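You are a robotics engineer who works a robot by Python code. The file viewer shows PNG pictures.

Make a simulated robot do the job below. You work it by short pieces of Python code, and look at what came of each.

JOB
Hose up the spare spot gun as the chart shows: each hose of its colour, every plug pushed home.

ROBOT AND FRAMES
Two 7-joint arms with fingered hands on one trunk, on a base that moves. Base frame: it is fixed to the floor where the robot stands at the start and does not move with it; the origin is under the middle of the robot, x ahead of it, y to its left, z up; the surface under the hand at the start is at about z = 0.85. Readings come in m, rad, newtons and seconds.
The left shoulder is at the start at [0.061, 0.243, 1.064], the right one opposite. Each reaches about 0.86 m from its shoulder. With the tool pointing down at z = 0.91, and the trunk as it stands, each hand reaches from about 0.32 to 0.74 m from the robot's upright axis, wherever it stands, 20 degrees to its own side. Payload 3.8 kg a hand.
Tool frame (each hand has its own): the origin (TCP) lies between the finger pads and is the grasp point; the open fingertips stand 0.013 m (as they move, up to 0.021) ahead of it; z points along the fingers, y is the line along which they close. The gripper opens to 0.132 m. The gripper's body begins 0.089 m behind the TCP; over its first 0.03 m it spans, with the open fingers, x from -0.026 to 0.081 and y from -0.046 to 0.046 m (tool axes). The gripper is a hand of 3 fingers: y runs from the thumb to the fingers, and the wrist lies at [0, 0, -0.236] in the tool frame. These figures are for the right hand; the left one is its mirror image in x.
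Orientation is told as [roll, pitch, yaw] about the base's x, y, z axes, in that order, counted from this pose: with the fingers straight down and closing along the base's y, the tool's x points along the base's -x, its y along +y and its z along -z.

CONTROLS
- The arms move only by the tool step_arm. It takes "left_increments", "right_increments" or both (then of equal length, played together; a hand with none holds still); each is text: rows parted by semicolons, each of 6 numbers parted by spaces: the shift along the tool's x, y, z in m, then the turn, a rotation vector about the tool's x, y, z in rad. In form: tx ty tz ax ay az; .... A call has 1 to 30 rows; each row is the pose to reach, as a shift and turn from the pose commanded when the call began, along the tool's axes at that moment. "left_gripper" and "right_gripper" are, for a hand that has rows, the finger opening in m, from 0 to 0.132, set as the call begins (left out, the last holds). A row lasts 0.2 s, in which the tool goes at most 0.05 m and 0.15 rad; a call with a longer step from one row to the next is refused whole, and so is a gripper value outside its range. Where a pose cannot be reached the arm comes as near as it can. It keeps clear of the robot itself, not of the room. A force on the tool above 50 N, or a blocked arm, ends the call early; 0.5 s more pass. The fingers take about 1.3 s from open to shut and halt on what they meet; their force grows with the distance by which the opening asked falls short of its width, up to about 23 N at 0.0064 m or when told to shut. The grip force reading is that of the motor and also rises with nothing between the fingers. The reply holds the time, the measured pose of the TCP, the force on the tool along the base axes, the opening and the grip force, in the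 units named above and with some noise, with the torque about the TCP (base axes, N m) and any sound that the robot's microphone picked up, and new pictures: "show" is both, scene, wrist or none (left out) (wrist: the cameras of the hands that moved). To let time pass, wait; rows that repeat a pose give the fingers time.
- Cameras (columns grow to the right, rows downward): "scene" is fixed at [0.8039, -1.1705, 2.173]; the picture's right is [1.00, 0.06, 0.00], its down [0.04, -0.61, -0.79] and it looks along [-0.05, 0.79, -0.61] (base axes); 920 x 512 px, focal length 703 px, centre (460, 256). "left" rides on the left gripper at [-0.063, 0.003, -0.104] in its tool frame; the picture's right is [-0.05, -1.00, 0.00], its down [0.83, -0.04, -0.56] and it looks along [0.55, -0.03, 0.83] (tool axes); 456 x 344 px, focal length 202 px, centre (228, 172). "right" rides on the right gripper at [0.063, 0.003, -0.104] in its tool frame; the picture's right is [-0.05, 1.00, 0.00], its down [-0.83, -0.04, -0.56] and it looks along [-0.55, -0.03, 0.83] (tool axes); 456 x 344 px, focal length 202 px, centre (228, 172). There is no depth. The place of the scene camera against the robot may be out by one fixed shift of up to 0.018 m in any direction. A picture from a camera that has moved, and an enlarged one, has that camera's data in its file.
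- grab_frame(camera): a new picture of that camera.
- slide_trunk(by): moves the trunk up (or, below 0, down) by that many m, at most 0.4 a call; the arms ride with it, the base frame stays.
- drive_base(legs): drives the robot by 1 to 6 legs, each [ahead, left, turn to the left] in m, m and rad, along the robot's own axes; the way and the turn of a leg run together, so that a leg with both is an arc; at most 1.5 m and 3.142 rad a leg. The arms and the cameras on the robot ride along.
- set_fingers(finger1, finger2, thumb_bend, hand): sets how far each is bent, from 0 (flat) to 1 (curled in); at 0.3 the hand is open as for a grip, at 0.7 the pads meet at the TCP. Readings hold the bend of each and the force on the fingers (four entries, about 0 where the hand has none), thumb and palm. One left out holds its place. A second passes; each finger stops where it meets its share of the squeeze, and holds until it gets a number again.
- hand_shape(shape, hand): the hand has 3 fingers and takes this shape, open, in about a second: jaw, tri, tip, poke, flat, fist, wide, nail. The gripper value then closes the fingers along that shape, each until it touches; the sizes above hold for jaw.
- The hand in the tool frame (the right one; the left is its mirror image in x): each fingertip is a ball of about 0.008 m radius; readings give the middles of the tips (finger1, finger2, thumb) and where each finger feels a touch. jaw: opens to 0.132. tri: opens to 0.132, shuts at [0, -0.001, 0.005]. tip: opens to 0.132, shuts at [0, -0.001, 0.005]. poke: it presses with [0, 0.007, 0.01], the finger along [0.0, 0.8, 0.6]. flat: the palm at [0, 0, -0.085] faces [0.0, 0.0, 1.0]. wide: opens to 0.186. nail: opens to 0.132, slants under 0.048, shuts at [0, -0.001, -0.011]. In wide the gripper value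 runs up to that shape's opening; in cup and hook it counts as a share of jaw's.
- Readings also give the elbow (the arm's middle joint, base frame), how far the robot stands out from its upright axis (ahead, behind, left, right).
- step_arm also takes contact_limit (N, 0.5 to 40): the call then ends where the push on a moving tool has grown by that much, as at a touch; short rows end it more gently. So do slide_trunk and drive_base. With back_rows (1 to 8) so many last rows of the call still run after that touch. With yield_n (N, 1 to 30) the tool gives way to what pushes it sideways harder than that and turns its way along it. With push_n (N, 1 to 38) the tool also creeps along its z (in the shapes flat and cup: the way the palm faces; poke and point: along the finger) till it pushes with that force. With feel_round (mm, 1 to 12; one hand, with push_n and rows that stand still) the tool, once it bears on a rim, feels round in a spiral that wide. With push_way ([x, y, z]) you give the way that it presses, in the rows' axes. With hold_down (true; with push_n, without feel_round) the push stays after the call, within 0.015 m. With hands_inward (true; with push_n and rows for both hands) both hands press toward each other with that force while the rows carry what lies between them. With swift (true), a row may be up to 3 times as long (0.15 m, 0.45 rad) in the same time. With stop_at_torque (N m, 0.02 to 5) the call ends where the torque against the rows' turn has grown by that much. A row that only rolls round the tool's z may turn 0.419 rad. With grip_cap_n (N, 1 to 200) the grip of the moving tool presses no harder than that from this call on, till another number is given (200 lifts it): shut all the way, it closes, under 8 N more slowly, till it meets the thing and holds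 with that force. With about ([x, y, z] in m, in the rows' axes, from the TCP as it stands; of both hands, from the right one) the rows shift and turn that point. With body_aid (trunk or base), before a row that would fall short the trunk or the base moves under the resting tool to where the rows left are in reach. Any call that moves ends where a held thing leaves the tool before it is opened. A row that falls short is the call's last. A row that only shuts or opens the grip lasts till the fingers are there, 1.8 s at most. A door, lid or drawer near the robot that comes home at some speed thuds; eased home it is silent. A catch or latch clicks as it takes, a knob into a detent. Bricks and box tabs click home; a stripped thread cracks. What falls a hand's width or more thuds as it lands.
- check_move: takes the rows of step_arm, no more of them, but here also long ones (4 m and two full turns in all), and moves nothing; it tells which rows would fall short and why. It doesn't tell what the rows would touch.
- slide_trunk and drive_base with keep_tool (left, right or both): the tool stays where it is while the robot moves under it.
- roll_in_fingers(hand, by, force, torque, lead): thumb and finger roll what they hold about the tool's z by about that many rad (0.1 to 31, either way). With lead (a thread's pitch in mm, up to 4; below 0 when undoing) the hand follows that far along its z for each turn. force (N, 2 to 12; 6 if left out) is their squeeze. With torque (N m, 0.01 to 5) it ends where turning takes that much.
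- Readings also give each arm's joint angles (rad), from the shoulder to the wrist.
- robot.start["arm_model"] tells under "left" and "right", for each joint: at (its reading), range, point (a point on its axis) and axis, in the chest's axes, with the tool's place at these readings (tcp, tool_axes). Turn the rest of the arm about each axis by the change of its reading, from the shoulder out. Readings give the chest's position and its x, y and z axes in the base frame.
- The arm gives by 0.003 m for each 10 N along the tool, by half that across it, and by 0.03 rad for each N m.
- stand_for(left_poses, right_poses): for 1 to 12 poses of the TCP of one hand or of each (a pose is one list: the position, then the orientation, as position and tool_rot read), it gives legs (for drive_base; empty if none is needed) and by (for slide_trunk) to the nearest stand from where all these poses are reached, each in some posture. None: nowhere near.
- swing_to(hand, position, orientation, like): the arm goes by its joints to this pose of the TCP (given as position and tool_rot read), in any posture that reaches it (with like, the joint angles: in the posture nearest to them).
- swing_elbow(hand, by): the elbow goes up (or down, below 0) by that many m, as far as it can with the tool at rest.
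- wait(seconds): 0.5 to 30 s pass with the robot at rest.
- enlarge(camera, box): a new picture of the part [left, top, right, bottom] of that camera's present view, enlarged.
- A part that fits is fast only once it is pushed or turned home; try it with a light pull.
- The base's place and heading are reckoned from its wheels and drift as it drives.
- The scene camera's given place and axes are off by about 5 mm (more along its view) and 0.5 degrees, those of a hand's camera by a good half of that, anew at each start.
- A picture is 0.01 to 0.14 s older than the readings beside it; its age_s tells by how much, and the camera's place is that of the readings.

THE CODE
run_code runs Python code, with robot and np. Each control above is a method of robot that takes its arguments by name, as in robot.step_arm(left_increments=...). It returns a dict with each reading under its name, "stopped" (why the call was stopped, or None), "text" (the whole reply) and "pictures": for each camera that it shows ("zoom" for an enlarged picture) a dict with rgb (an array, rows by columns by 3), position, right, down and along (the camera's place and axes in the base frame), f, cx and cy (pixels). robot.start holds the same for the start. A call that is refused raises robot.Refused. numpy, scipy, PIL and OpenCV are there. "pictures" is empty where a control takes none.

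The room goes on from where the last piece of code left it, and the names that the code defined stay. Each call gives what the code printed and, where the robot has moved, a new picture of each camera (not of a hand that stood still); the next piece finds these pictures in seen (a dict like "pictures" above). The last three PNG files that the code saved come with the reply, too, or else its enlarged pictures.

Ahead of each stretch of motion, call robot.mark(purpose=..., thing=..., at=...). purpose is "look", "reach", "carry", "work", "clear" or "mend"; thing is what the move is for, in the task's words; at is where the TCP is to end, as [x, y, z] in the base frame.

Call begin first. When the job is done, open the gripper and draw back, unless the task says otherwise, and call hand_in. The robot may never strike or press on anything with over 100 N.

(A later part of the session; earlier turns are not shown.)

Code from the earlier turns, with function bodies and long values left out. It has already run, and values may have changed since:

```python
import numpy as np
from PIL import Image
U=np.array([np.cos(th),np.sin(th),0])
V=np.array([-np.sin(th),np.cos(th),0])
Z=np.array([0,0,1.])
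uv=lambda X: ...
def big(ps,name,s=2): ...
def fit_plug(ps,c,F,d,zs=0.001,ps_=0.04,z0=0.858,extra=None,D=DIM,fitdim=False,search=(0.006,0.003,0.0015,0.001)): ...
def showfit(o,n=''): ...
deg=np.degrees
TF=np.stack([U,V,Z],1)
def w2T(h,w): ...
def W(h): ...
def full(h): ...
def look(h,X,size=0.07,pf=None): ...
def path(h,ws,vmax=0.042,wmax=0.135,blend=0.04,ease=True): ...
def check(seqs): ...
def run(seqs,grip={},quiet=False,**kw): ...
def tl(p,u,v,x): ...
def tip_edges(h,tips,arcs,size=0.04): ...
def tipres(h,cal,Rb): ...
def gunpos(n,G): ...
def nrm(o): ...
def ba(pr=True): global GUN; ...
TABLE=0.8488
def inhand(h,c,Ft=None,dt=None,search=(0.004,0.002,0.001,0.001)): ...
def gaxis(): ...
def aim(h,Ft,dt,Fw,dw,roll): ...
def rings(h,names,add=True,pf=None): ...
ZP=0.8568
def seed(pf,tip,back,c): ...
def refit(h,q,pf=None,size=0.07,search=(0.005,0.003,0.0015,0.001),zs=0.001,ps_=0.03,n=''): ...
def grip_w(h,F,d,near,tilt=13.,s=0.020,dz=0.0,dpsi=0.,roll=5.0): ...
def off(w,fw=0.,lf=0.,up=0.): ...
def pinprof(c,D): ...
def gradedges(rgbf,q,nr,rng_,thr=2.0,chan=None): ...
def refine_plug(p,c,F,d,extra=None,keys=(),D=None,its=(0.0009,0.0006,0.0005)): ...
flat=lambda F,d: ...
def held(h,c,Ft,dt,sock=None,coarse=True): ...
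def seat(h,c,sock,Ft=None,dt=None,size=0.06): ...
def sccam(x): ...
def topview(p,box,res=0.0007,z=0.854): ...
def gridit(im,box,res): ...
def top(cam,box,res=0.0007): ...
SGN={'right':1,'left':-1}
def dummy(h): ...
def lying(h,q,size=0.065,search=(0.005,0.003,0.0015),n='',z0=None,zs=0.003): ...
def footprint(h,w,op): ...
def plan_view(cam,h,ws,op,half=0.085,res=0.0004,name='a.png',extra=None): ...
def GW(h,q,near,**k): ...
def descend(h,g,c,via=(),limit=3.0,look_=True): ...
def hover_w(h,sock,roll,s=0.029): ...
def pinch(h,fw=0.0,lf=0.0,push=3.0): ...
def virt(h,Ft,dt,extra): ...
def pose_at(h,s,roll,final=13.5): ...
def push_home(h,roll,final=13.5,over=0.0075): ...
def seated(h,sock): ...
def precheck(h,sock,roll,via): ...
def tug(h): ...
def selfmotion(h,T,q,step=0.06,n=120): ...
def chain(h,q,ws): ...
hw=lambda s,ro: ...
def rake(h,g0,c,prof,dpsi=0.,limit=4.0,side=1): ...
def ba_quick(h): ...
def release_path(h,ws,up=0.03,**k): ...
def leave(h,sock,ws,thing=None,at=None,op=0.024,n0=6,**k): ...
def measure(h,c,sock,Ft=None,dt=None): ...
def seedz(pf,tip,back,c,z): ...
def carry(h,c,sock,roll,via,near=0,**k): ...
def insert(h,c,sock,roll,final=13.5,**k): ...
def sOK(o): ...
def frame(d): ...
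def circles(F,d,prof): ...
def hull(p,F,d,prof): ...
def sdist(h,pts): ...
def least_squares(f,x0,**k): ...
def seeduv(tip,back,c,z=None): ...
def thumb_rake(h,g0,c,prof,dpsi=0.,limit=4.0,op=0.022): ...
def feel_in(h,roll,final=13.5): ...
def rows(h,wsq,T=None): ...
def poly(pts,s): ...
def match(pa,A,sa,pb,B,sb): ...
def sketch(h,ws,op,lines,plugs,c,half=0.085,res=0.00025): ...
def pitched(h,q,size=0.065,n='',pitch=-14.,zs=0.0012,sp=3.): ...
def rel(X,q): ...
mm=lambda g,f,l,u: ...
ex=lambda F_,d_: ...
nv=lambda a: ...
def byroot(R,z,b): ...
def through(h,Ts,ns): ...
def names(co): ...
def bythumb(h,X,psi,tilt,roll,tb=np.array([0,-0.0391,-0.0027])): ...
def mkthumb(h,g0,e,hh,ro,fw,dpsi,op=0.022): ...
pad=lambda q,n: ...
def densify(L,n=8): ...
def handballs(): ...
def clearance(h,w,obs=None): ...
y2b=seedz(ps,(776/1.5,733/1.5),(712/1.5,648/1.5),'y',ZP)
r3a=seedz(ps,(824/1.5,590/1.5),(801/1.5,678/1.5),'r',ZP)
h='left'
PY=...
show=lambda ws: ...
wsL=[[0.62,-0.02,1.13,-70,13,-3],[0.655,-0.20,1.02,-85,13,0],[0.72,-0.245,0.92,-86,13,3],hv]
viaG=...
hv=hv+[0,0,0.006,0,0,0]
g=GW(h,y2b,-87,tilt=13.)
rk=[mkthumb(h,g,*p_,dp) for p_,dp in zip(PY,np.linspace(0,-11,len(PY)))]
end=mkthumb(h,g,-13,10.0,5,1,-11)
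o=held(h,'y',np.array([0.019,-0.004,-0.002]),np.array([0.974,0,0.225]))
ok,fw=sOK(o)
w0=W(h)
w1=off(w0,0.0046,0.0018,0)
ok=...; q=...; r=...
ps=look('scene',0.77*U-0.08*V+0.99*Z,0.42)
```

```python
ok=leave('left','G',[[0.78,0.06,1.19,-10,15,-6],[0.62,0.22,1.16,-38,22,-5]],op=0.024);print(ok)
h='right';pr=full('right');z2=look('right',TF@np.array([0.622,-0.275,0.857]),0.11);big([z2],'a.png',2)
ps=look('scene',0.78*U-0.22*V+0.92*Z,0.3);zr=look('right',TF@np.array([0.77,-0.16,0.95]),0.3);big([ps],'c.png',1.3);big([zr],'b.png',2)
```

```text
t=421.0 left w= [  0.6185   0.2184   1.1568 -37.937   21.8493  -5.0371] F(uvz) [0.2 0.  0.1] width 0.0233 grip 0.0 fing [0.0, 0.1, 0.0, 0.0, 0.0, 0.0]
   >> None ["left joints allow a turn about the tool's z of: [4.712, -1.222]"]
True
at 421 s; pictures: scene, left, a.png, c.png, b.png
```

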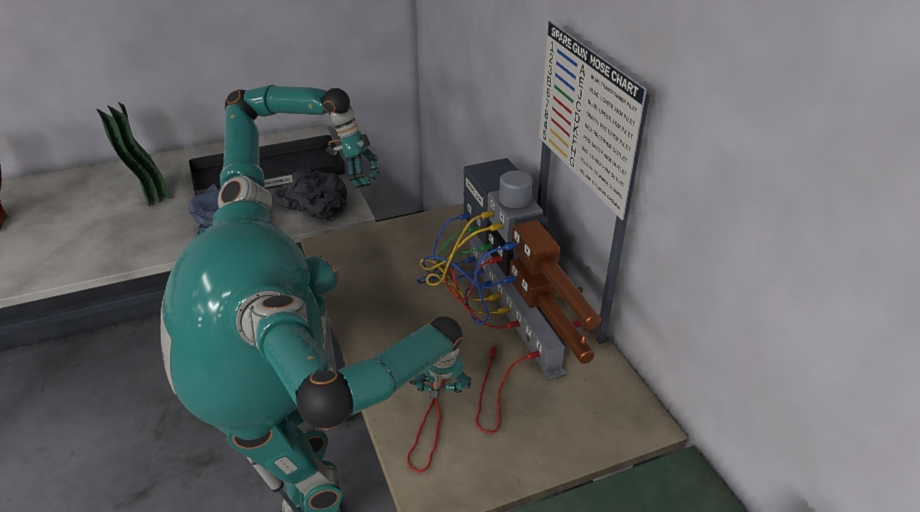

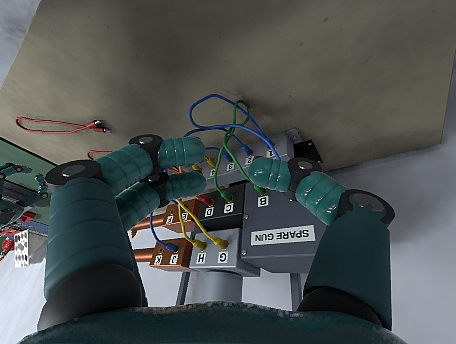

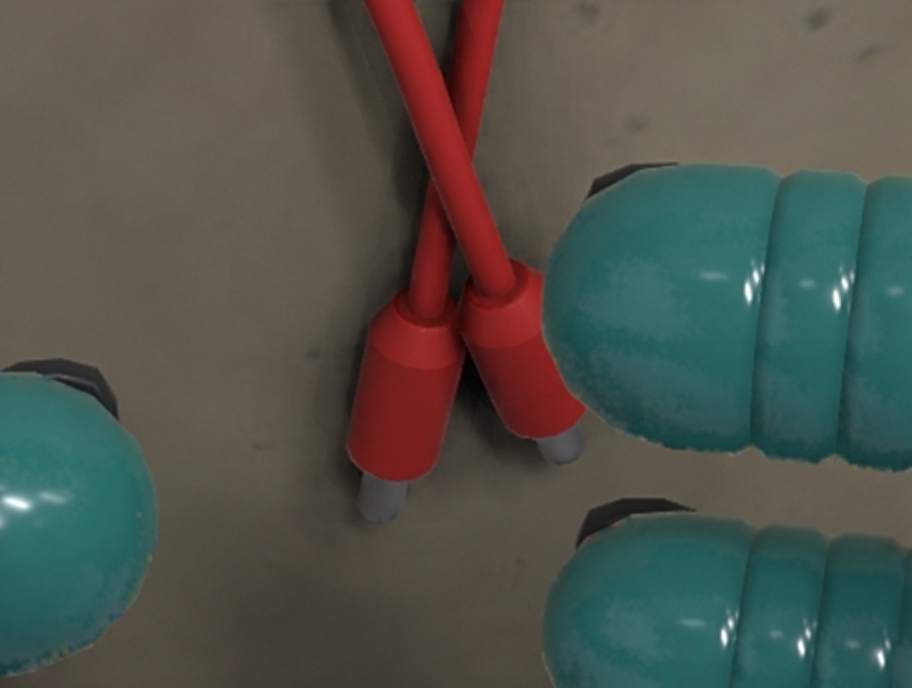

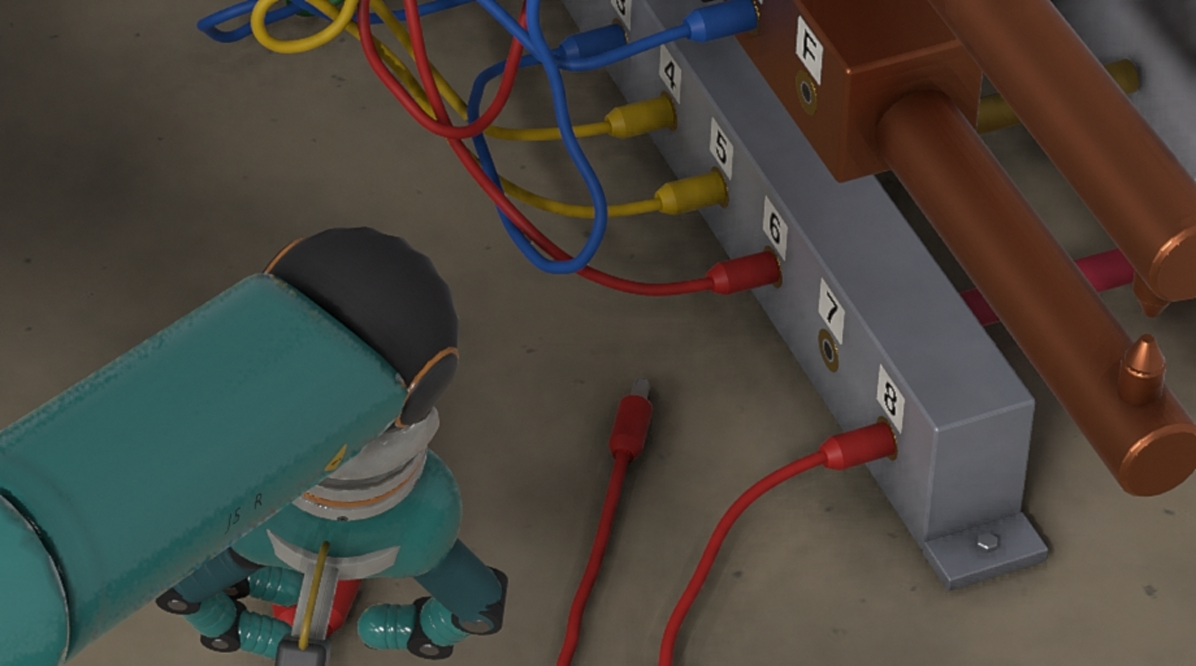

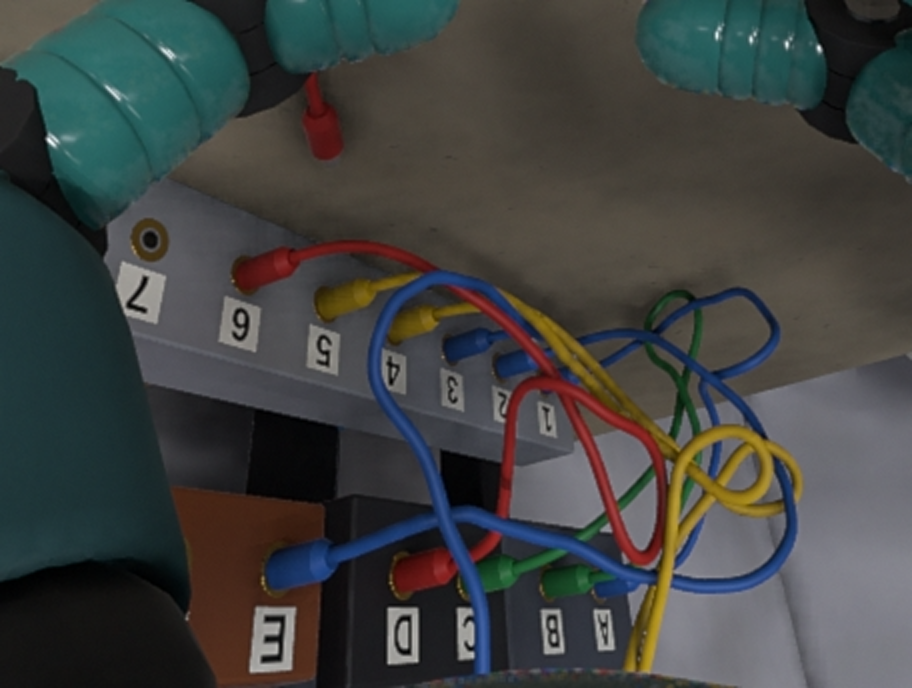

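```python
b3S=[(535,0),(540,40),(555,80),(570,140),(595,185),(600,225),(585,258),(560,268),(535,258),(505,215),(482,160),(476,105),(490,75)]
match(zr,[(447,520),(430,470),(400,420),(380,385),(380,335),(400,295),(435,277),(480,290),(520,320)],2.0,ps,b3S,1.3)
rR=seedz(z2,(380/2,510/2),(430/2,305/2),'r',ZP);rL=seedz(z2,(565/2,455/2),(492/2,280/2),'r',ZP+0.002);vis=[]
for q_,n_ in((rR,'right one'),(rL,'left one')):
    o=lying(h,q_,0.065,search=(0.003,0.002,0.0015),n=n_,zs=0.001);vis.append(o['vis'][0])
big(vis,'b.png',1.4)
for s in(0,0.013,0.026):print(rel(rR['F']-s*rR['d'],rL))
zs_=look('scene',r3a['F'],0.08);o=fit_plug([zs_],'r',r3a['F'],r3a['d'],z0=ZP,zs=0.0005,ps_=0.03,search=(0.004,0.002,0.0015));showfit(o,'r3a');r3a.update(F=o['F'],d=o['d'])
```

```text
[447. 520.] [([0.788, -0.144, 1.008], np.float64(0.0)), ([0.727, -0.229, 1.024], np.float64(0.0))]
[430. 470.] [([0.79, -0.153, 0.991], np.float64(0.0)), ([0.733, -0.229, 1.009], np.float64(0.1))]
[400. 420.] [([0.794, -0.168, 0.973], np.float64(0.0)), ([0.741, -0.235, 0.994], np.float64(0.0))]
[380. 385.] [([0.796, -0.179, 0.961], np.float64(0.1)), ([0.753, -0.231, 0.98], np.float64(0.1))]
[380. 335.] [([0.793, -0.183, 0.942], np.float64(0.0)), ([0.777, -0.203, 0.95], np.float64(0.0))]
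[400. 295.] [([0.815, -0.143, 0.908], np.float64(0.0)), ([0.786, -0.179, 0.925], np.float64(0.0))]
[435. 277.] [([0.839, -0.079, 0.874], np.float64(0.0)), ([0.777, -0.164, 0.916], np.float64(0.1))]
[480. 290.] [([0.852, -0.011, 0.86], np.float64(0.1)), ([0.773, -0.134, 0.915], np.float64(0.1))]
[520. 320.] [([0.872, 0.07, 0.854], np.float64(0.0)), ([0.775, -0.094, 0.919], np.float64(0.1))]
right one F uvz [ 0.6429 -0.2584  0.8555] yaw_t 50.8 pitch 0.9 (116, 50, 11, 'sd z 0.7 pitch 0.4')
left one F uvz [ 0.6167 -0.253   0.8551] yaw_t 78.3 pitch -6.5 (72, 40, 9, 'sd z 0.8 pitch 0.4')
[  0.  -26.8   6.7]
[ 11.6 -20.8   6.5]
[ 23.1 -14.8   6.3]
r3a F uvz [ 0.804  -0.2128  0.8564] yaw_t 55.2 pitch -1.5 [(132, 0.19)]
at 421 s; pictures: b.png
```

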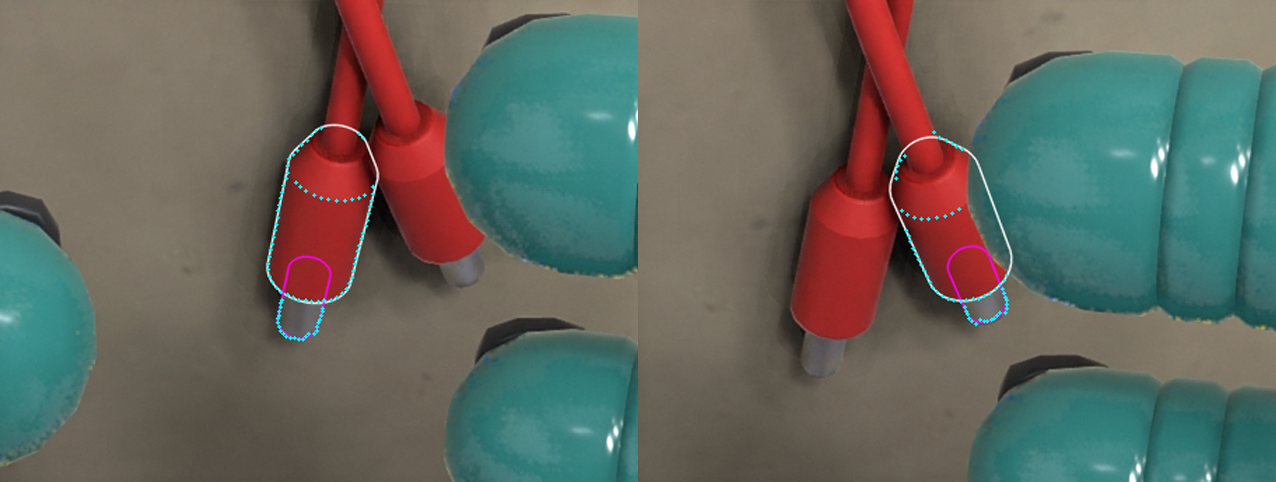

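```python
h='right'
print(W('right'),W('left'))
a=top('right',(0.45,0.90,-0.56,-0.08),0.0006)
Image.fromarray(a).save('a.png')
pr=full('right');pl=full('left')
big([pr,pl],'b.png',2)
z=robot.enlarge(camera='scene',box=[300,150,560,400])['pictures']['zoom'];Image.fromarray(z['rgb']).save('c.png')
for n_ in ['r3a','rL','rR']:
    q=globals()[n_];print(n_,uv(q['F']),deg(np.arctan2(q['d']@V,q['d']@U)))
```

```text
[ 0.5851 -0.3972  0.9876 62.1666 15.2788  5.2105] [  0.6185   0.2184   1.1568 -37.937   21.8493  -5.0371]
r3a [ 0.804  -0.2128  0.8564] 55.22927362935211
rL [ 0.6167 -0.253   0.8551] 78.33978433460531
rR [ 0.6429 -0.2584  0.8555] 50.7557277263323
at 421 s; pictures: a.png, b.png, c.png
```

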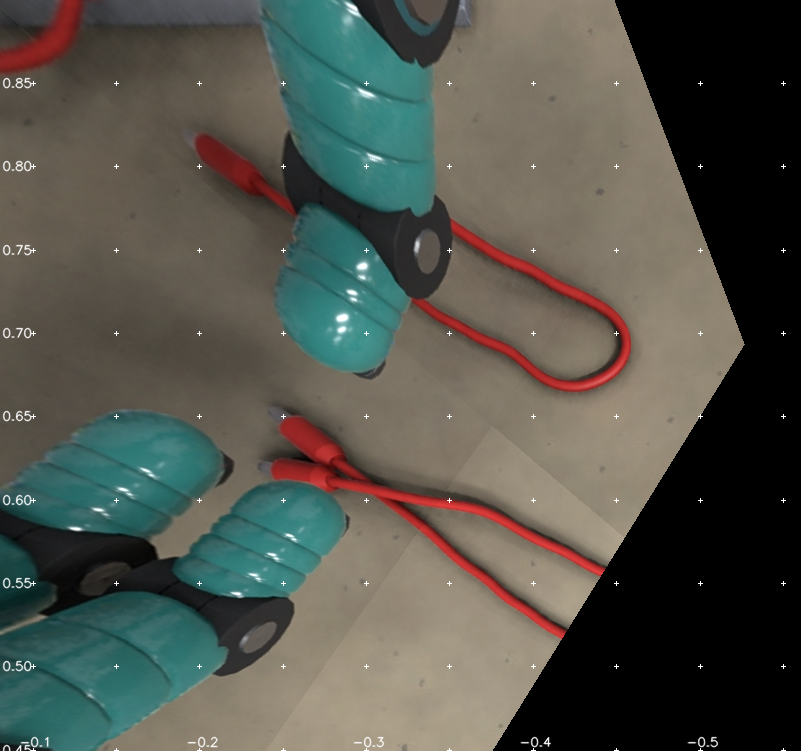

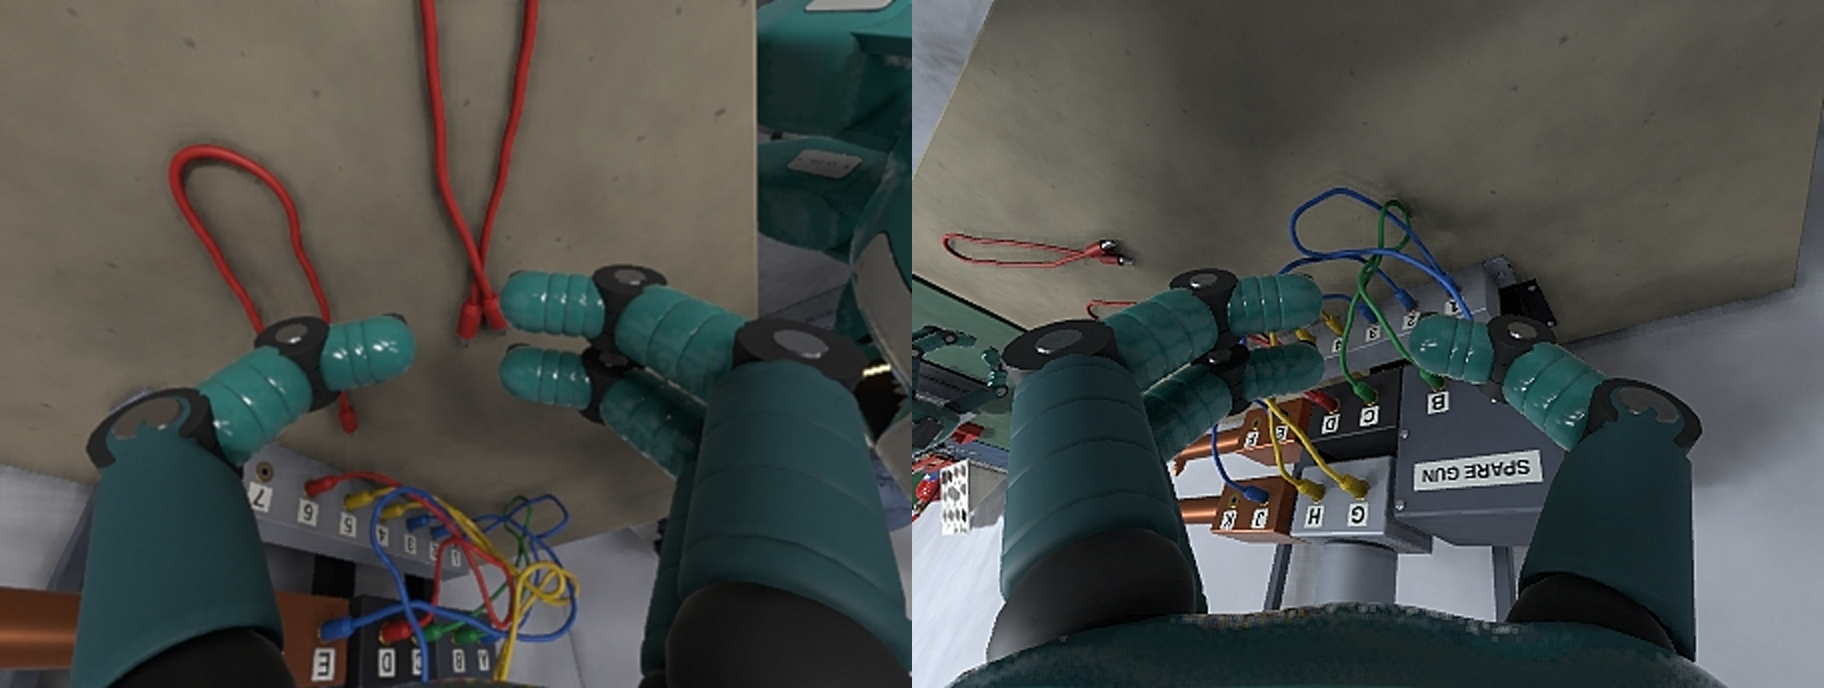

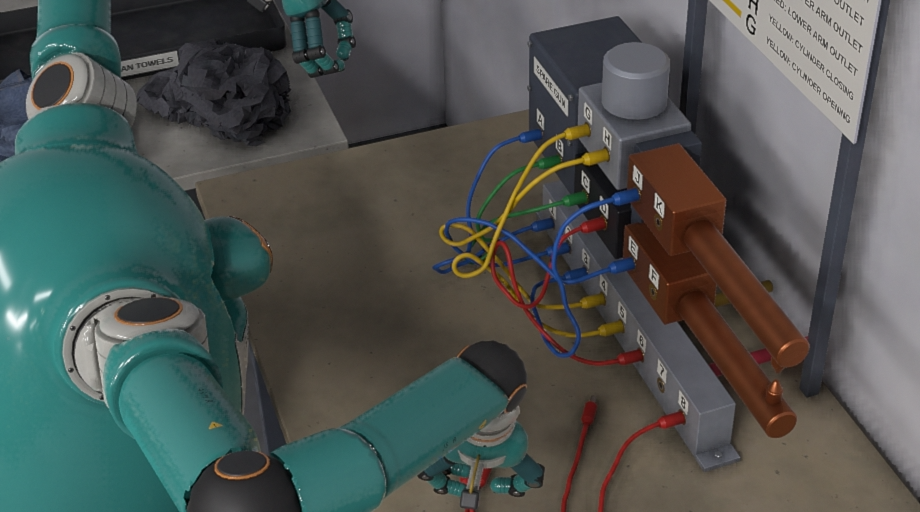

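```python
h='right'
o=lying(h,r3a,0.07,n='r3a')
g=GW(h,r3a,55,s=0.015);print(g)
def arc(g,R_,a):
    c=off(g,-R_);w=c+[0,0,0,a,0,0];return off(w,R_)
gs=[arc(g,0.125,a)+[0,0,0.003,0,0,0] for a in np.linspace(0,26,9)]
print(gs[-1])
gL=GW(h,rL,78);print(gL)
for w in [g+[0,0,0.04,0,0,0],gs[0],gs[4],gs[-1],gs[-1]+[0,0,0.04,0,0,0]]:
    print({k:v for k,v in clearance(h,w).items() if v[0]<50})
q1=path(h,[mm(g,-15,0,55),mm(g,0,0,22)])
print(len(q1),check({h:np.r_[q1,gs,[mm(gs[-1],0,0,35)],[mm(gL,0,0,45)]]})['text'])
plan_view(h,h,[gs[0],gs[-1]],0.028,half=0.1,extra=o['vis'][0])
```

```text
r3a F uvz [ 0.8112 -0.2045  0.8516] yaw_t 55.7 pitch 1.5 (130, 37, 10, 'sd z 1.1 pitch 0.4')
[ 0.8025 -0.2144  0.8498 55.7199 15.      5.    ]
[ 0.7501 -0.194   0.8528 81.7199 15.      5.    ]
[ 0.6114 -0.2707  0.8498 78.3398 15.      5.    ]
{'b3': (6, (-0.012, 0.042, -0.02)), 'r1': (28, (-0.012, 0.019, -0.011))}
{'b3': (14, (-0.012, 0.055, -0.045)), 'r1': (30, (-0.012, 0.019, -0.011))}
{'b3': (7, (-0.033, 0, -0.11)), 'r1': (42, (-0.012, 0.019, -0.011))}
{'b3': (17, (0, -0.018, -0.11)), 'r1': (36, (0, -0.043, -0.019))}
{'blu': (48, (-0.033, 0, -0.11)), 'b3': (18, (0, -0.043, -0.019)), 'r1': (34, (0, -0.043, -0.019))}
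10 every row is in reach
right fingertips at the last pose, as now bent (base frame): [[0.654, -0.002, 0.904], [0.649, 0.021, 0.911], [0.69, 0.018, 0.905]]
at 421 s; pictures: scene, a.png
```

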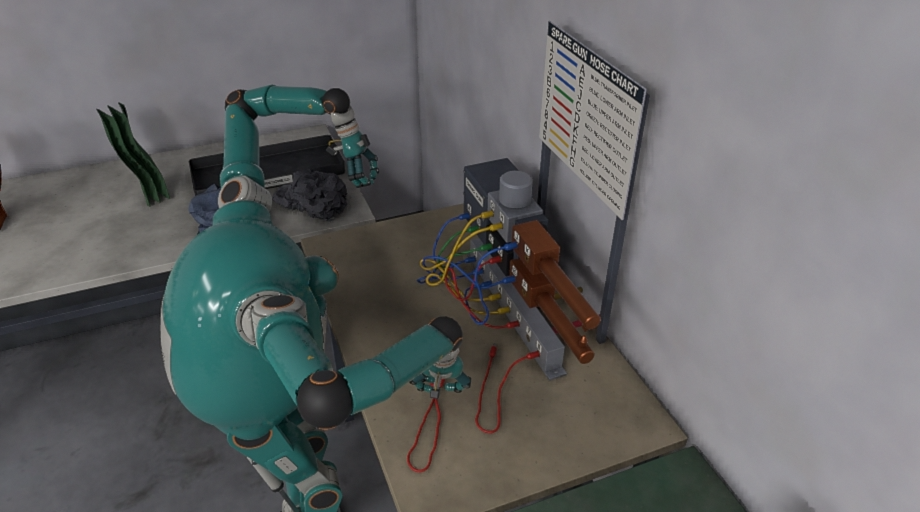

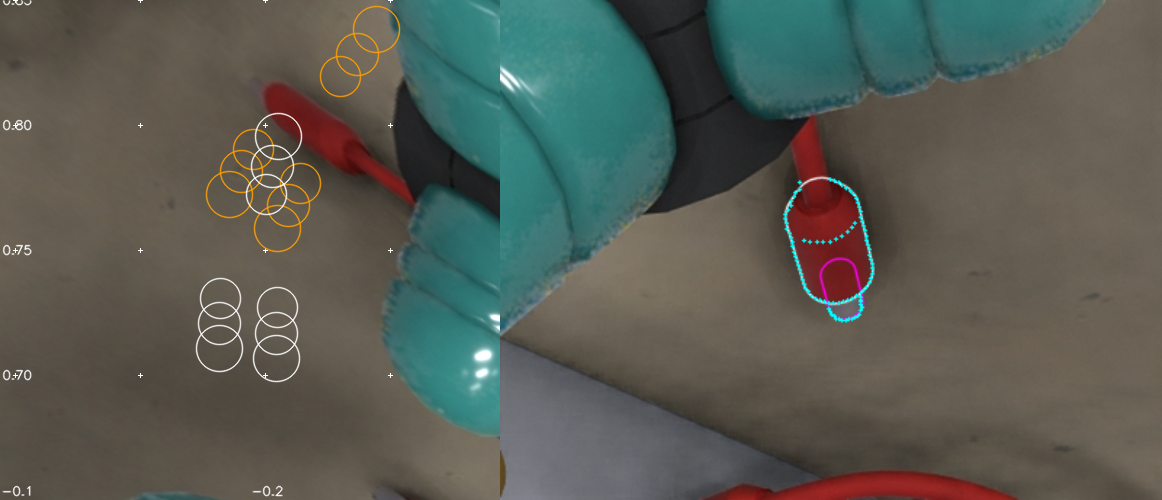

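```python
h='right'
o=lying(h,r3a,0.07,n='r3a',zs=0.0003)
g=GW(h,r3a,55,s=0.017);print(g)
hv=mm(g,-3,0,24)
print({k:v for k,v in clearance(h,hv).items() if v[0]<50})
q1=path(h,[mm(g,-30,0,50),hv])
t=check({h:q1})['text'];print(t[:22])
if t.startswith('every'):
    robot.mark(purpose='reach',thing='red hose plug lying in front of socket 7',at=list(w2T(h,g)[0]))
    r=run({h:q1},{h:0.026})
    o=lying(h,r3a,0.07,n='r3a',zs=0.001)
    g=GW(h,r3a,55,s=0.017);print(g)
    gs=[arc(g,0.125,a)+[0,0,0.003,0,0,0] for a in np.linspace(0,27,10)]
    for w in [gs[0],gs[3],gs[6],gs[-1],gs[-1]+[0,0,0.04,0,0,0]]:
        print({k:v for k,v in clearance(h,w).items() if v[0]<40})
    plan_view(h,h,[gs[0],gs[-1]],0.026,half=0.1,extra=o['vis'][0])
```

```text
r3a F uvz [ 0.8049 -0.2112  0.8566] yaw_t 55.2 pitch -0.1 (130, 36, 10, 'sd z 0.3 pitch 0.4')
[ 0.795  -0.2226  0.8498 55.1731 15.      5.    ]
{'b3': (22, (-0.012, 0.042, -0.02)), 'r1': (39, (-0.012, 0.019, -0.011))}
every row is in reach

t=423.2 right w= [ 0.7943 -0.2222  0.8722 55.1559 14.6098  5.2721] F(uvz) [ 0.2 -0.1 -0.4] width 0.0251 grip 0.0 fing [0.0, 0.1, 0.0, 0.0, 0.0, 0.1]
   >> None ["right joints allow a turn about the tool's z of: [5.236, -1.222]"]
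r3a F uvz [ 0.8049 -0.2119  0.8557] yaw_t 55.4 pitch 1.2 (130, 41, 12, 'sd z 0.2 pitch 0.4')
[ 0.795  -0.2234  0.8498 55.3533 15.      5.    ]
{'b3': (25, (-0.012, 0.055, -0.045))}
{'b3': (19, (-0.033, 0, -0.11))}
{'b3': (18, (-0.033, 0, -0.11))}
{'b3': (28, (0, -0.018, -0.11))}
{'b3': (25, (0, -0.058, -0.048))}
at 423 s; pictures: scene, right, a.png
```

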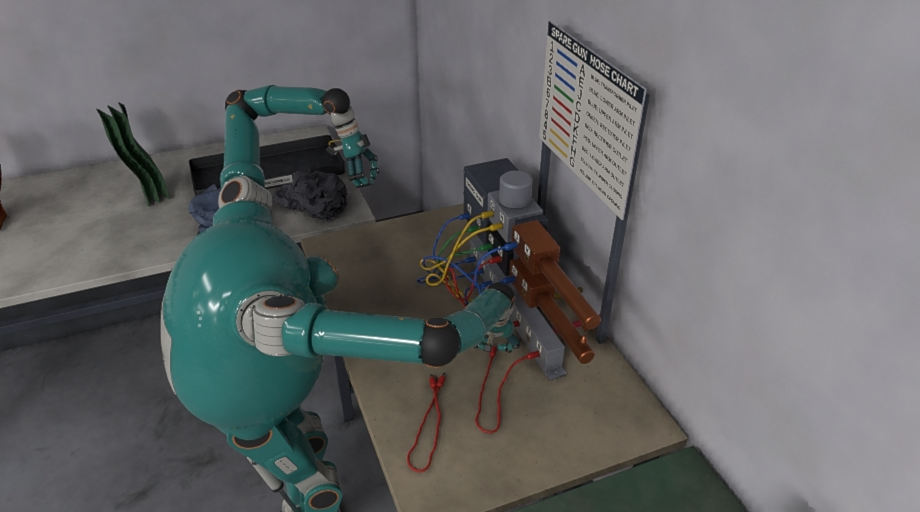

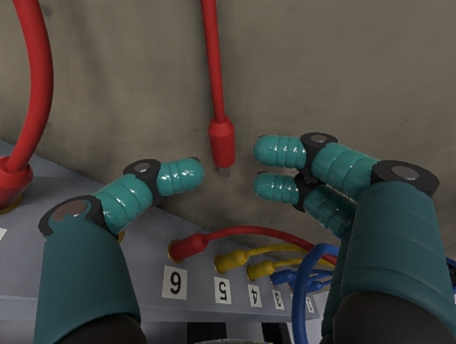

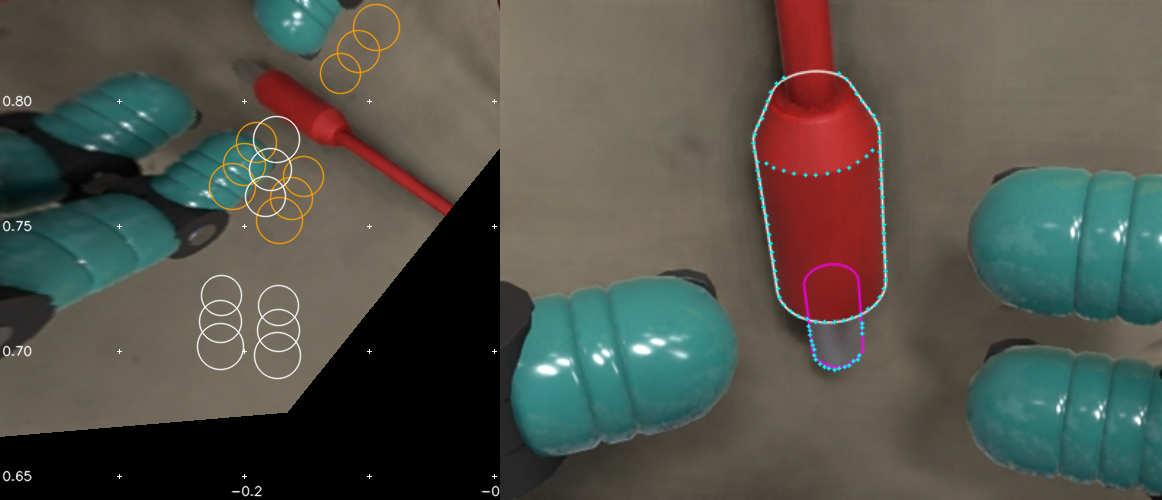

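```python
h='right'
q=np.array([mm(g,-1,0,15),mm(g,0,0,9),mm(g,0,0.5,4.5)]+[arc(g,0.125,a)+[0,0,0.0025,0,0,0] for a in np.linspace(1,27,12)])
robot.mark(purpose='carry',thing='red hose plug, slid aside from the place in front of socket 7',at=list(w2T(h,q[-1])[0]))
r=run({h:q},contact_limit=5.0)
o=held(h,'r',np.array([-0.016*SGN[h],-0.004,-0.002]),np.array([-0.966*SGN[h],0,0.259]))
big(o['vis'],'a.png',1)
r3a.update(F=o['F'],d=o['d'])
```

```text
t=426.9 right w= [ 0.7403 -0.2046  0.853  82.3307 15.3216  4.4528] F(uvz) [-0.4  0.1  0.1] width 0.0251 grip 0.1 fing [0.1, 0.0, 0.1, 0.1, 0.0, 0.0]
   >> None ["right joints allow a turn about the tool's z of: [5.76, -0.698]"]
held F uvz [ 0.7521 -0.182   0.8532] yaw_t 79.0 pitch -3.0 (57, 10, 10, 'sd z 0.5 pitch 0.6')
   in tool [-0.0234 -0.0087  0.0055] tilt 18.1 yaw -3.5
at 427 s; pictures: scene, right, a.png
```

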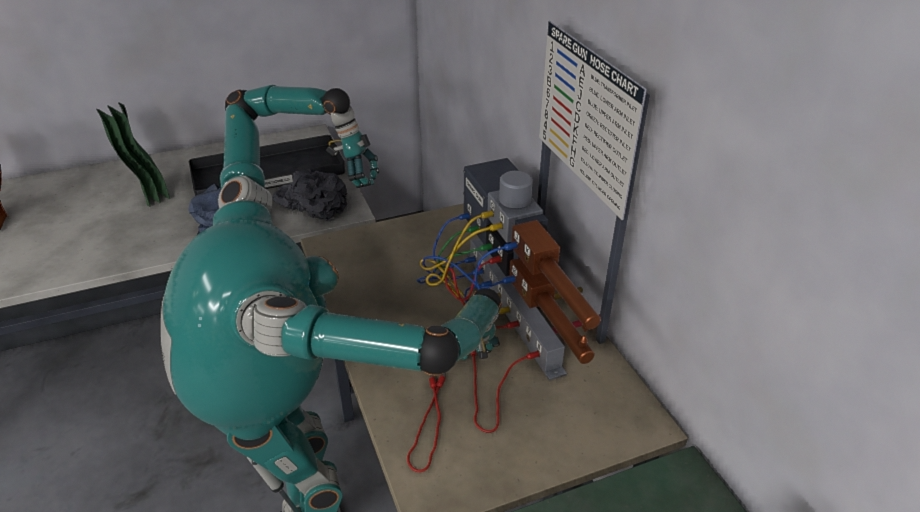

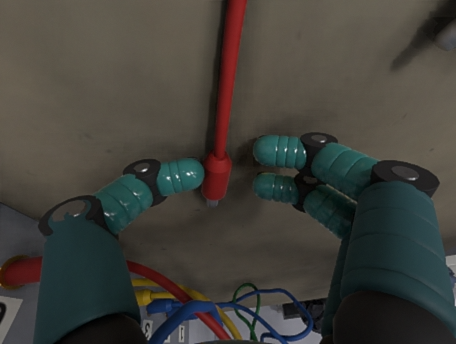

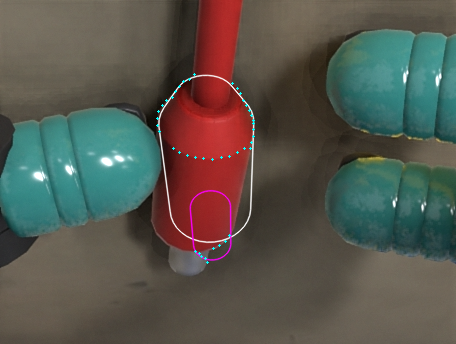

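```python
h='right'
w0=W(h);gL=GW(h,rL,78)
hv=mm(gL,4,-3,32)
q=path(h,[mm(w0,0,-5,4),mm(w0,-4,-3,32),hv],blend=0.02)
t=check({h:q})['text'];print(t[:22],len(q))
if t.startswith('every'):
    robot.mark(purpose='reach',thing='plug of the loose red hose',at=list(w2T(h,gL)[0]))
    r=run({h:q},{h:0.022})
    o1=lying(h,rL,0.075,n='rL',zs=0.002);o2=lying(h,rR,0.075,n='rR',zs=0.002)
    big([o1['vis'][0],o2['vis'][0]],'b.png',1.5)
    gL=GW(h,rL,78);print(gL)
    plan_view(h,h,[mkthumb(h,gL,13.5,21,-8.5,16,0),mkthumb(h,gL,-25,10.8,5,0,0)],0.022,half=0.085,res=0.0003)
```

```text
every row is in reach
 6
t=428.6 right w= [ 0.6159 -0.2686  0.8833 78.4575 14.7499  5.0986] F(uvz) [-0.4 -0.  -0.4] width 0.0201 grip 0.0 fing [0.1, 0.0, 0.0, 0.0, 0.0, 0.0]
   >> None ["right joints allow a turn about the tool's z of: [5.236, -1.047]"]
rL F uvz [ 0.6172 -0.2538  0.8562] yaw_t 78.2 pitch -5.7 (115, 44, 13, 'sd z 0.3 pitch 0.4')
rR F uvz [ 0.6434 -0.2595  0.8565] yaw_t 50.7 pitch 0.6 (98, 1, 12, 'sd z 0.4 pitch 0.6')
[ 0.6119 -0.2715  0.8498 78.1647 15.      5.    ]
at 429 s; pictures: scene, right, b.png, a.png
```

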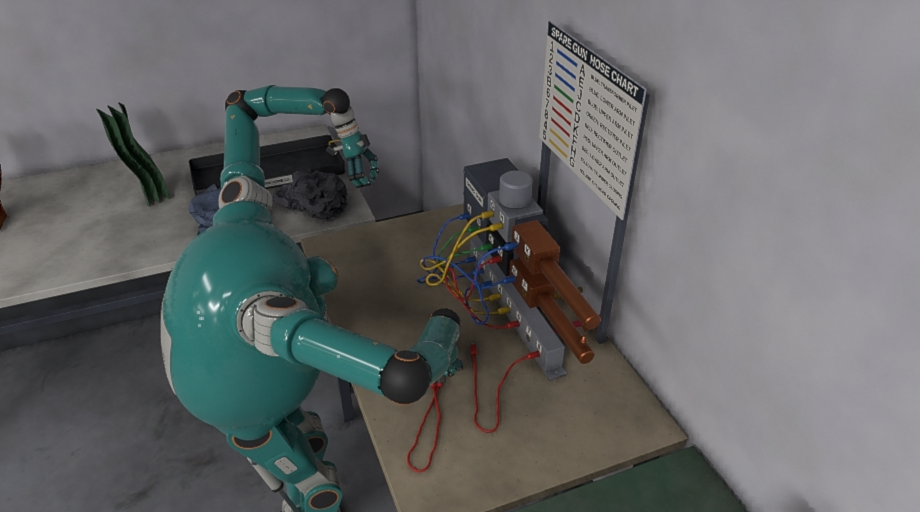

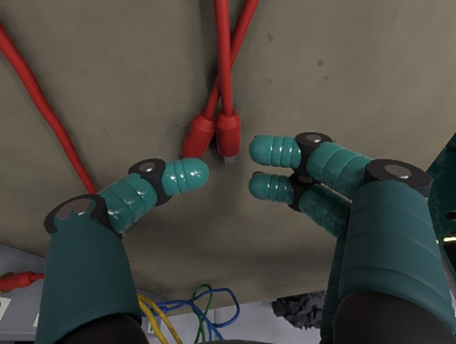

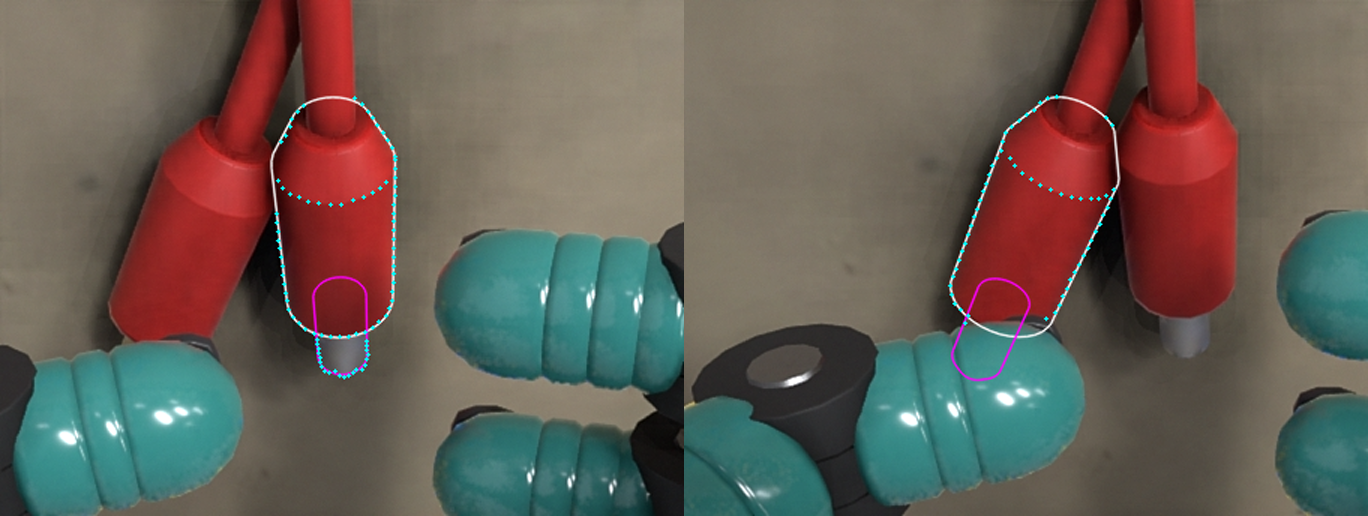

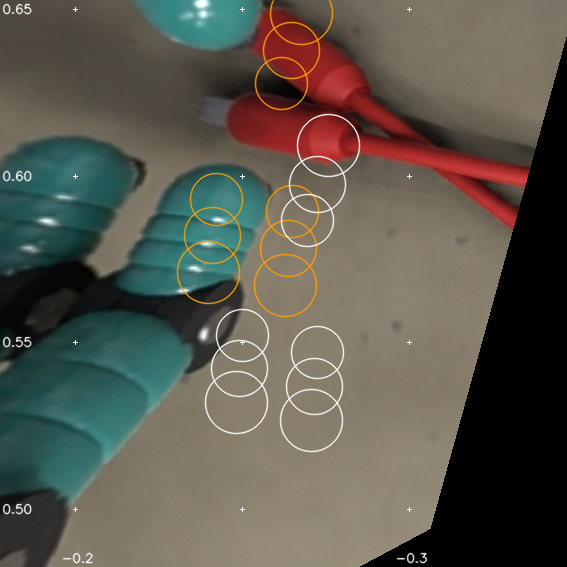

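```python
h='right'
PR=[(13.5,28,-8.5,17,0),(13.5,23,-8.5,17,0),(13,20.8,-8.5,17,0),(10,20.2,-8,17,0),(6.5,19.3,-7,16.5,0.5),(3,17.8,-5.5,15.5,1.5),(-1,15.8,-3.5,13.5,3),(-5,13.6,-1,11,4.5),(-9,12,1.5,8,6),(-13,11.2,3.5,5,8),(-17.5,10.8,4.7,2,10),(-22,10.7,5,-1,12),(-27,10.5,5,-4,14)]
def capdist(X,q):
    t=np.clip((q['F']-X)@q['d'],0,0.024);ax=q['F']-t*q['d'];dv=X-ax
    al=dv@q['d'];rr=np.linalg.norm(dv-al*q['d'])-0.008
    return np.hypot(max(rr,0),abs(al)) if abs(al)>1e-6 else rr
for p_ in PR:
    w=mkthumb(h,gL,*p_);fp=footprint(h,w,0.022)
    print(p_,'rR',[round(1000*(capdist(X,rR)-r_),1) for X,r_ in fp[6:]],'rL',round(1000*(capdist(fp[6][0],rL)-0.008),1),'table',round(1000*min(X[2]-r_-TABLE for X,r_ in fp),1))
end=mkthumb(h,gL,-27,10.0,5,-4,14);print(end,gL)
qr=np.array([mkthumb(h,gL,*p_) for p_ in PR]+[end+[0,0,dz/1000,0,0,0] for dz in(-0.7,-1.8,-2.8,-3.6)])
print(check({h:qr})['text'][:30])
print(hover_w(h,'7',4))
```

```text
(13.5, 28, -8.5, 17, 0) rR [np.float64(8.1), np.float64(9.3), np.float64(14.2)] rL 8.1 table 10.6
(13.5, 23, -8.5, 17, 0) rR [np.float64(3.8), np.float64(4.3), np.float64(9.4)] rL 3.9 table 5.6
(13, 20.8, -8.5, 17, 0) rR [np.float64(2.3), np.float64(2.2), np.float64(7.2)] rL 1.9 table 3.4
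(10, 20.2, -8, 17, 0) rR [np.float64(3.7), np.float64(2.0), np.float64(5.7)] rL -0.4 table 3.2
(6.5, 19.3, -7, 16.5, 0.5) rR [np.float64(5.4), np.float64(2.0), np.float64(3.9)] rL -2.8 table 3.0
(3, 17.8, -5.5, 15.5, 1.5) rR [np.float64(6.8), np.float64(1.7), np.float64(1.7)] rL -5.2 table 2.5
(-1, 15.8, -3.5, 13.5, 3) rR [np.float64(8.3), np.float64(1.6), np.float64(-0.9)] rL -7.0 table 1.8
(-5, 13.6, -1, 11, 4.5) rR [np.float64(9.9), np.float64(1.8), np.float64(-3.4)] rL -6.9 table 1.4
(-9, 12, 1.5, 8, 6) rR [np.float64(12.2), np.float64(2.7), np.float64(-4.7)] rL -4.5 table 1.5
(-13, 11.2, 3.5, 5, 8) rR [np.float64(15.6), np.float64(4.9), np.float64(-4.4)] rL -1.1 table 2.1
(-17.5, 10.8, 4.7, 2, 10) rR [np.float64(20.1), np.float64(8.9), np.float64(-2.5)] rL 3.2 table 2.5
(-22, 10.7, 5, -1, 12) rR [np.float64(24.8), np.float64(13.5), np.float64(1.4)] rL 7.6 table 2.6
(-27, 10.5, 5, -4, 14) rR [np.float64(30.3), np.float64(18.9), np.float64(6.4)] rL 12.7 table 2.4
[ 0.5639 -0.2709  0.8498 92.1647 15.      5.    ] [ 0.6119 -0.2715  0.8498 78.1647 15.      5.    ]
every row is in reach
right fi
[ 0.8398 -0.2345  0.88    3.1696 11.193   4.    ]
at 429 s; pictures: scene
```

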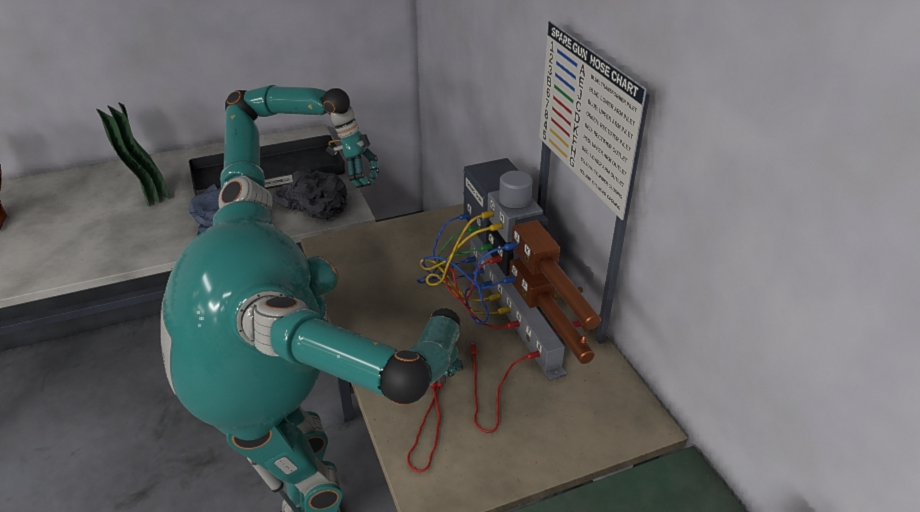

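```python
h='right'
PR=[(13.5,28,-8.5,17,0),(13.5,23,-8.5,17,0),(13,20.8,-8.5,17,0),(10,20.2,-8.3,17,0),(6.5,19.3,-8,16.5,0.5),(3,18.0,-7.5,15.5,1.5),(-1,16.8,-7,14,3),(-5,16.0,-6,12,4.5),(-9,15.2,-4.5,9.5,6),(-13,14.2,-2.2,6.5,8),(-17.5,12.6,1,3,10),(-22,11.2,3.5,-1,12),(-27,10.5,5,-4,14)]
mn=9
for p_ in PR:
    w=mkthumb(h,gL,*p_);fp=footprint(h,w,0.022);a=min(capdist(X,rR)-r_ for X,r_ in fp[6:]);b=min(X[2]-r_-TABLE for X,r_ in fp);mn=min(mn,a,b)
    print(p_,round(a*1000,1),round(b*1000,1))
qr=np.array([mkthumb(h,gL,*p_) for p_ in PR]+[end+[0,0,dz/1000,0,0,0] for dz in(-0.7,-1.8,-2.8,-3.6)])
w0=W(h);n=3;qr=np.r_[[w0+(qr[0]-w0)*(i+1)/n for i in range(n-1)],qr]
if mn>-0.0003 and check({h:qr})['text'].startswith('every'):
    robot.mark(purpose='reach',thing='plug of the loose red hose',at=list(w2T(h,end)[0]))
    r=run({h:qr},contact_limit=4.0);print(np.round((W(h)-end)*1000,1))
    o=held(h,'r',np.array([-0.019,-0.004,-0.002]),np.array([-0.966,0,0.259]));print(sOK(o));big(o['vis'],'a.png',1)
```

```text
(13.5, 28, -8.5, 17, 0) 8.1 10.6
(13.5, 23, -8.5, 17, 0) 3.8 5.6
(13, 20.8, -8.5, 17, 0) 2.2 3.4
(10, 20.2, -8.3, 17, 0) 2.1 3.0
(6.5, 19.3, -8, 16.5, 0.5) 2.1 2.3
(3, 18.0, -7.5, 15.5, 1.5) 2.2 1.3
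(-1, 16.8, -7, 14, 3) 1.4 0.5
(-5, 16.0, -6, 12, 4.5) 1.0 0.3
(-9, 15.2, -4.5, 9.5, 6) 0.7 0.6
(-13, 14.2, -2.2, 6.5, 8) 0.3 1.1
(-17.5, 12.6, 1, 3, 10) -0.1 1.7
(-22, 11.2, 3.5, -1, 12) 1.9 2.1
(-27, 10.5, 5, -4, 14) 6.4 2.4
t=431.9 right w= [ 0.5881 -0.2562  0.8527 83.6808 15.2276 -4.9469] F(uvz) [-0.5 -0.1  1.5] width 0.022 grip 0.0 fing [0.8, 0.1, 0.0, 0.0, 1.7, 0.0]
   >> stopped in row 12 (right hand): the force on the tool changed by as much as was asked; the commanded pose now lies on the row's line, as far along as the tool got ['right_touch: [[0.0157, 0.0192, -0.0032], -, [0.0055, -0.0436, -0.0105]]', "right joints allow a turn about the tool's z of: [4.887, -1.222]", "stopped in row 12 (right hand): the force on the tool changed by as much as was asked; the commanded pose now lies on the row's line, as far along as the tool got"]
[   24.2    14.7     2.9 -8484.    227.6 -9946.9]
held F uvz [ 0.5928 -0.2447  0.8509] yaw_t 91.8 pitch -11.4 (57, 33, 5, 'sd z 0.4 pitch 0.3')
   in tool [-0.011  -0.0032  0.0052] tilt 25.7 yaw 8.9
(False, -0.003)
at 432 s; pictures: scene, right, a.png
```

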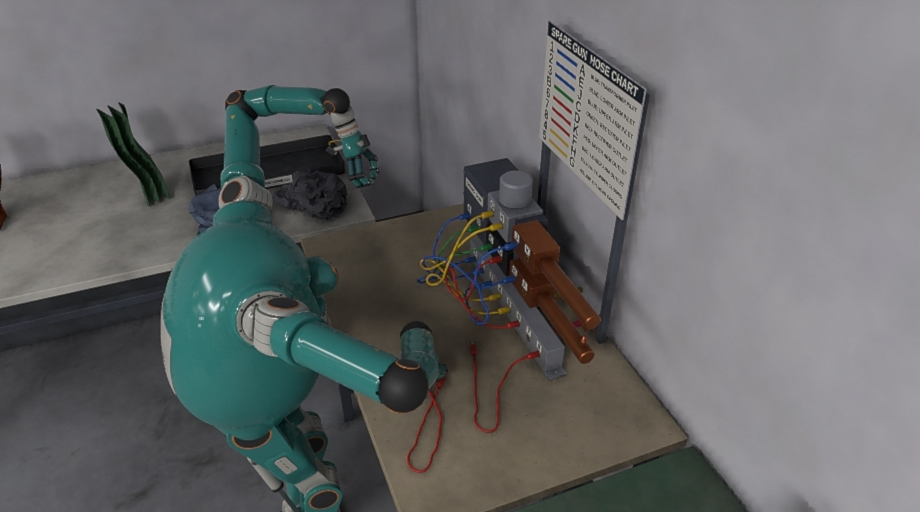

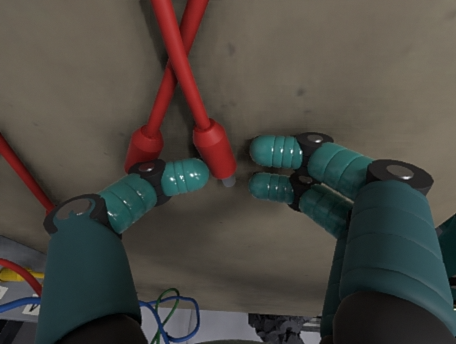

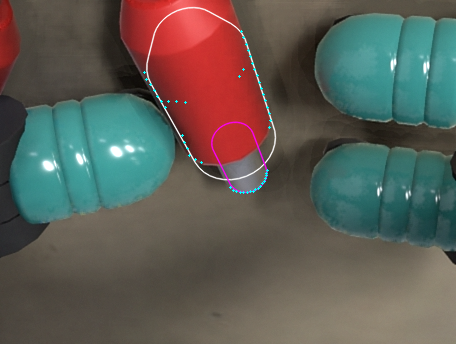

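```python
h='right'
o=held(h,'r',np.array([-0.005,0.001,-0.004]),np.array([-0.94,0.26,0.26]));print(sOK(o))
rL.update(F=o['F'],d=o['d'])
o1=lying(h,rL,0.075,n='rL',zs=0.002);o2=lying(h,rR,0.075,n='rR',zs=0.002)
big([o['vis'][0],o1['vis'][0],o2['vis'][0]],'b.png',1.2)
gN=GW(h,rL,90);print(gN,W(h))
plan_view(h,h,[W(h),gN],0.022,half=0.085,res=0.0003)
```

```text
held F uvz [ 0.5918 -0.2556  0.857 ] yaw_t 95.1 pitch -3.8 (120, 43, 12, 'sd z 0.2 pitch 0.3')
   in tool [-0.0021 -0.004  -0.0036] tilt 17.7 yaw 11.7
(np.False_, -0.003)
rL F uvz [ 0.5919 -0.2553  0.8569] yaw_t 95.3 pitch -3.4 (119, 43, 12, 'sd z 0.2 pitch 0.4')
rR F uvz [ 0.644  -0.2591  0.856 ] yaw_t 50.5 pitch 0.2 (94, 0, 11, 'sd z 0.4 pitch 0.6')
[ 0.592  -0.2737  0.8498 95.2935 15.      5.    ] [ 0.5881 -0.2562  0.8527 83.6808 15.2276 -4.9469]
at 432 s; pictures: b.png, a.png
```

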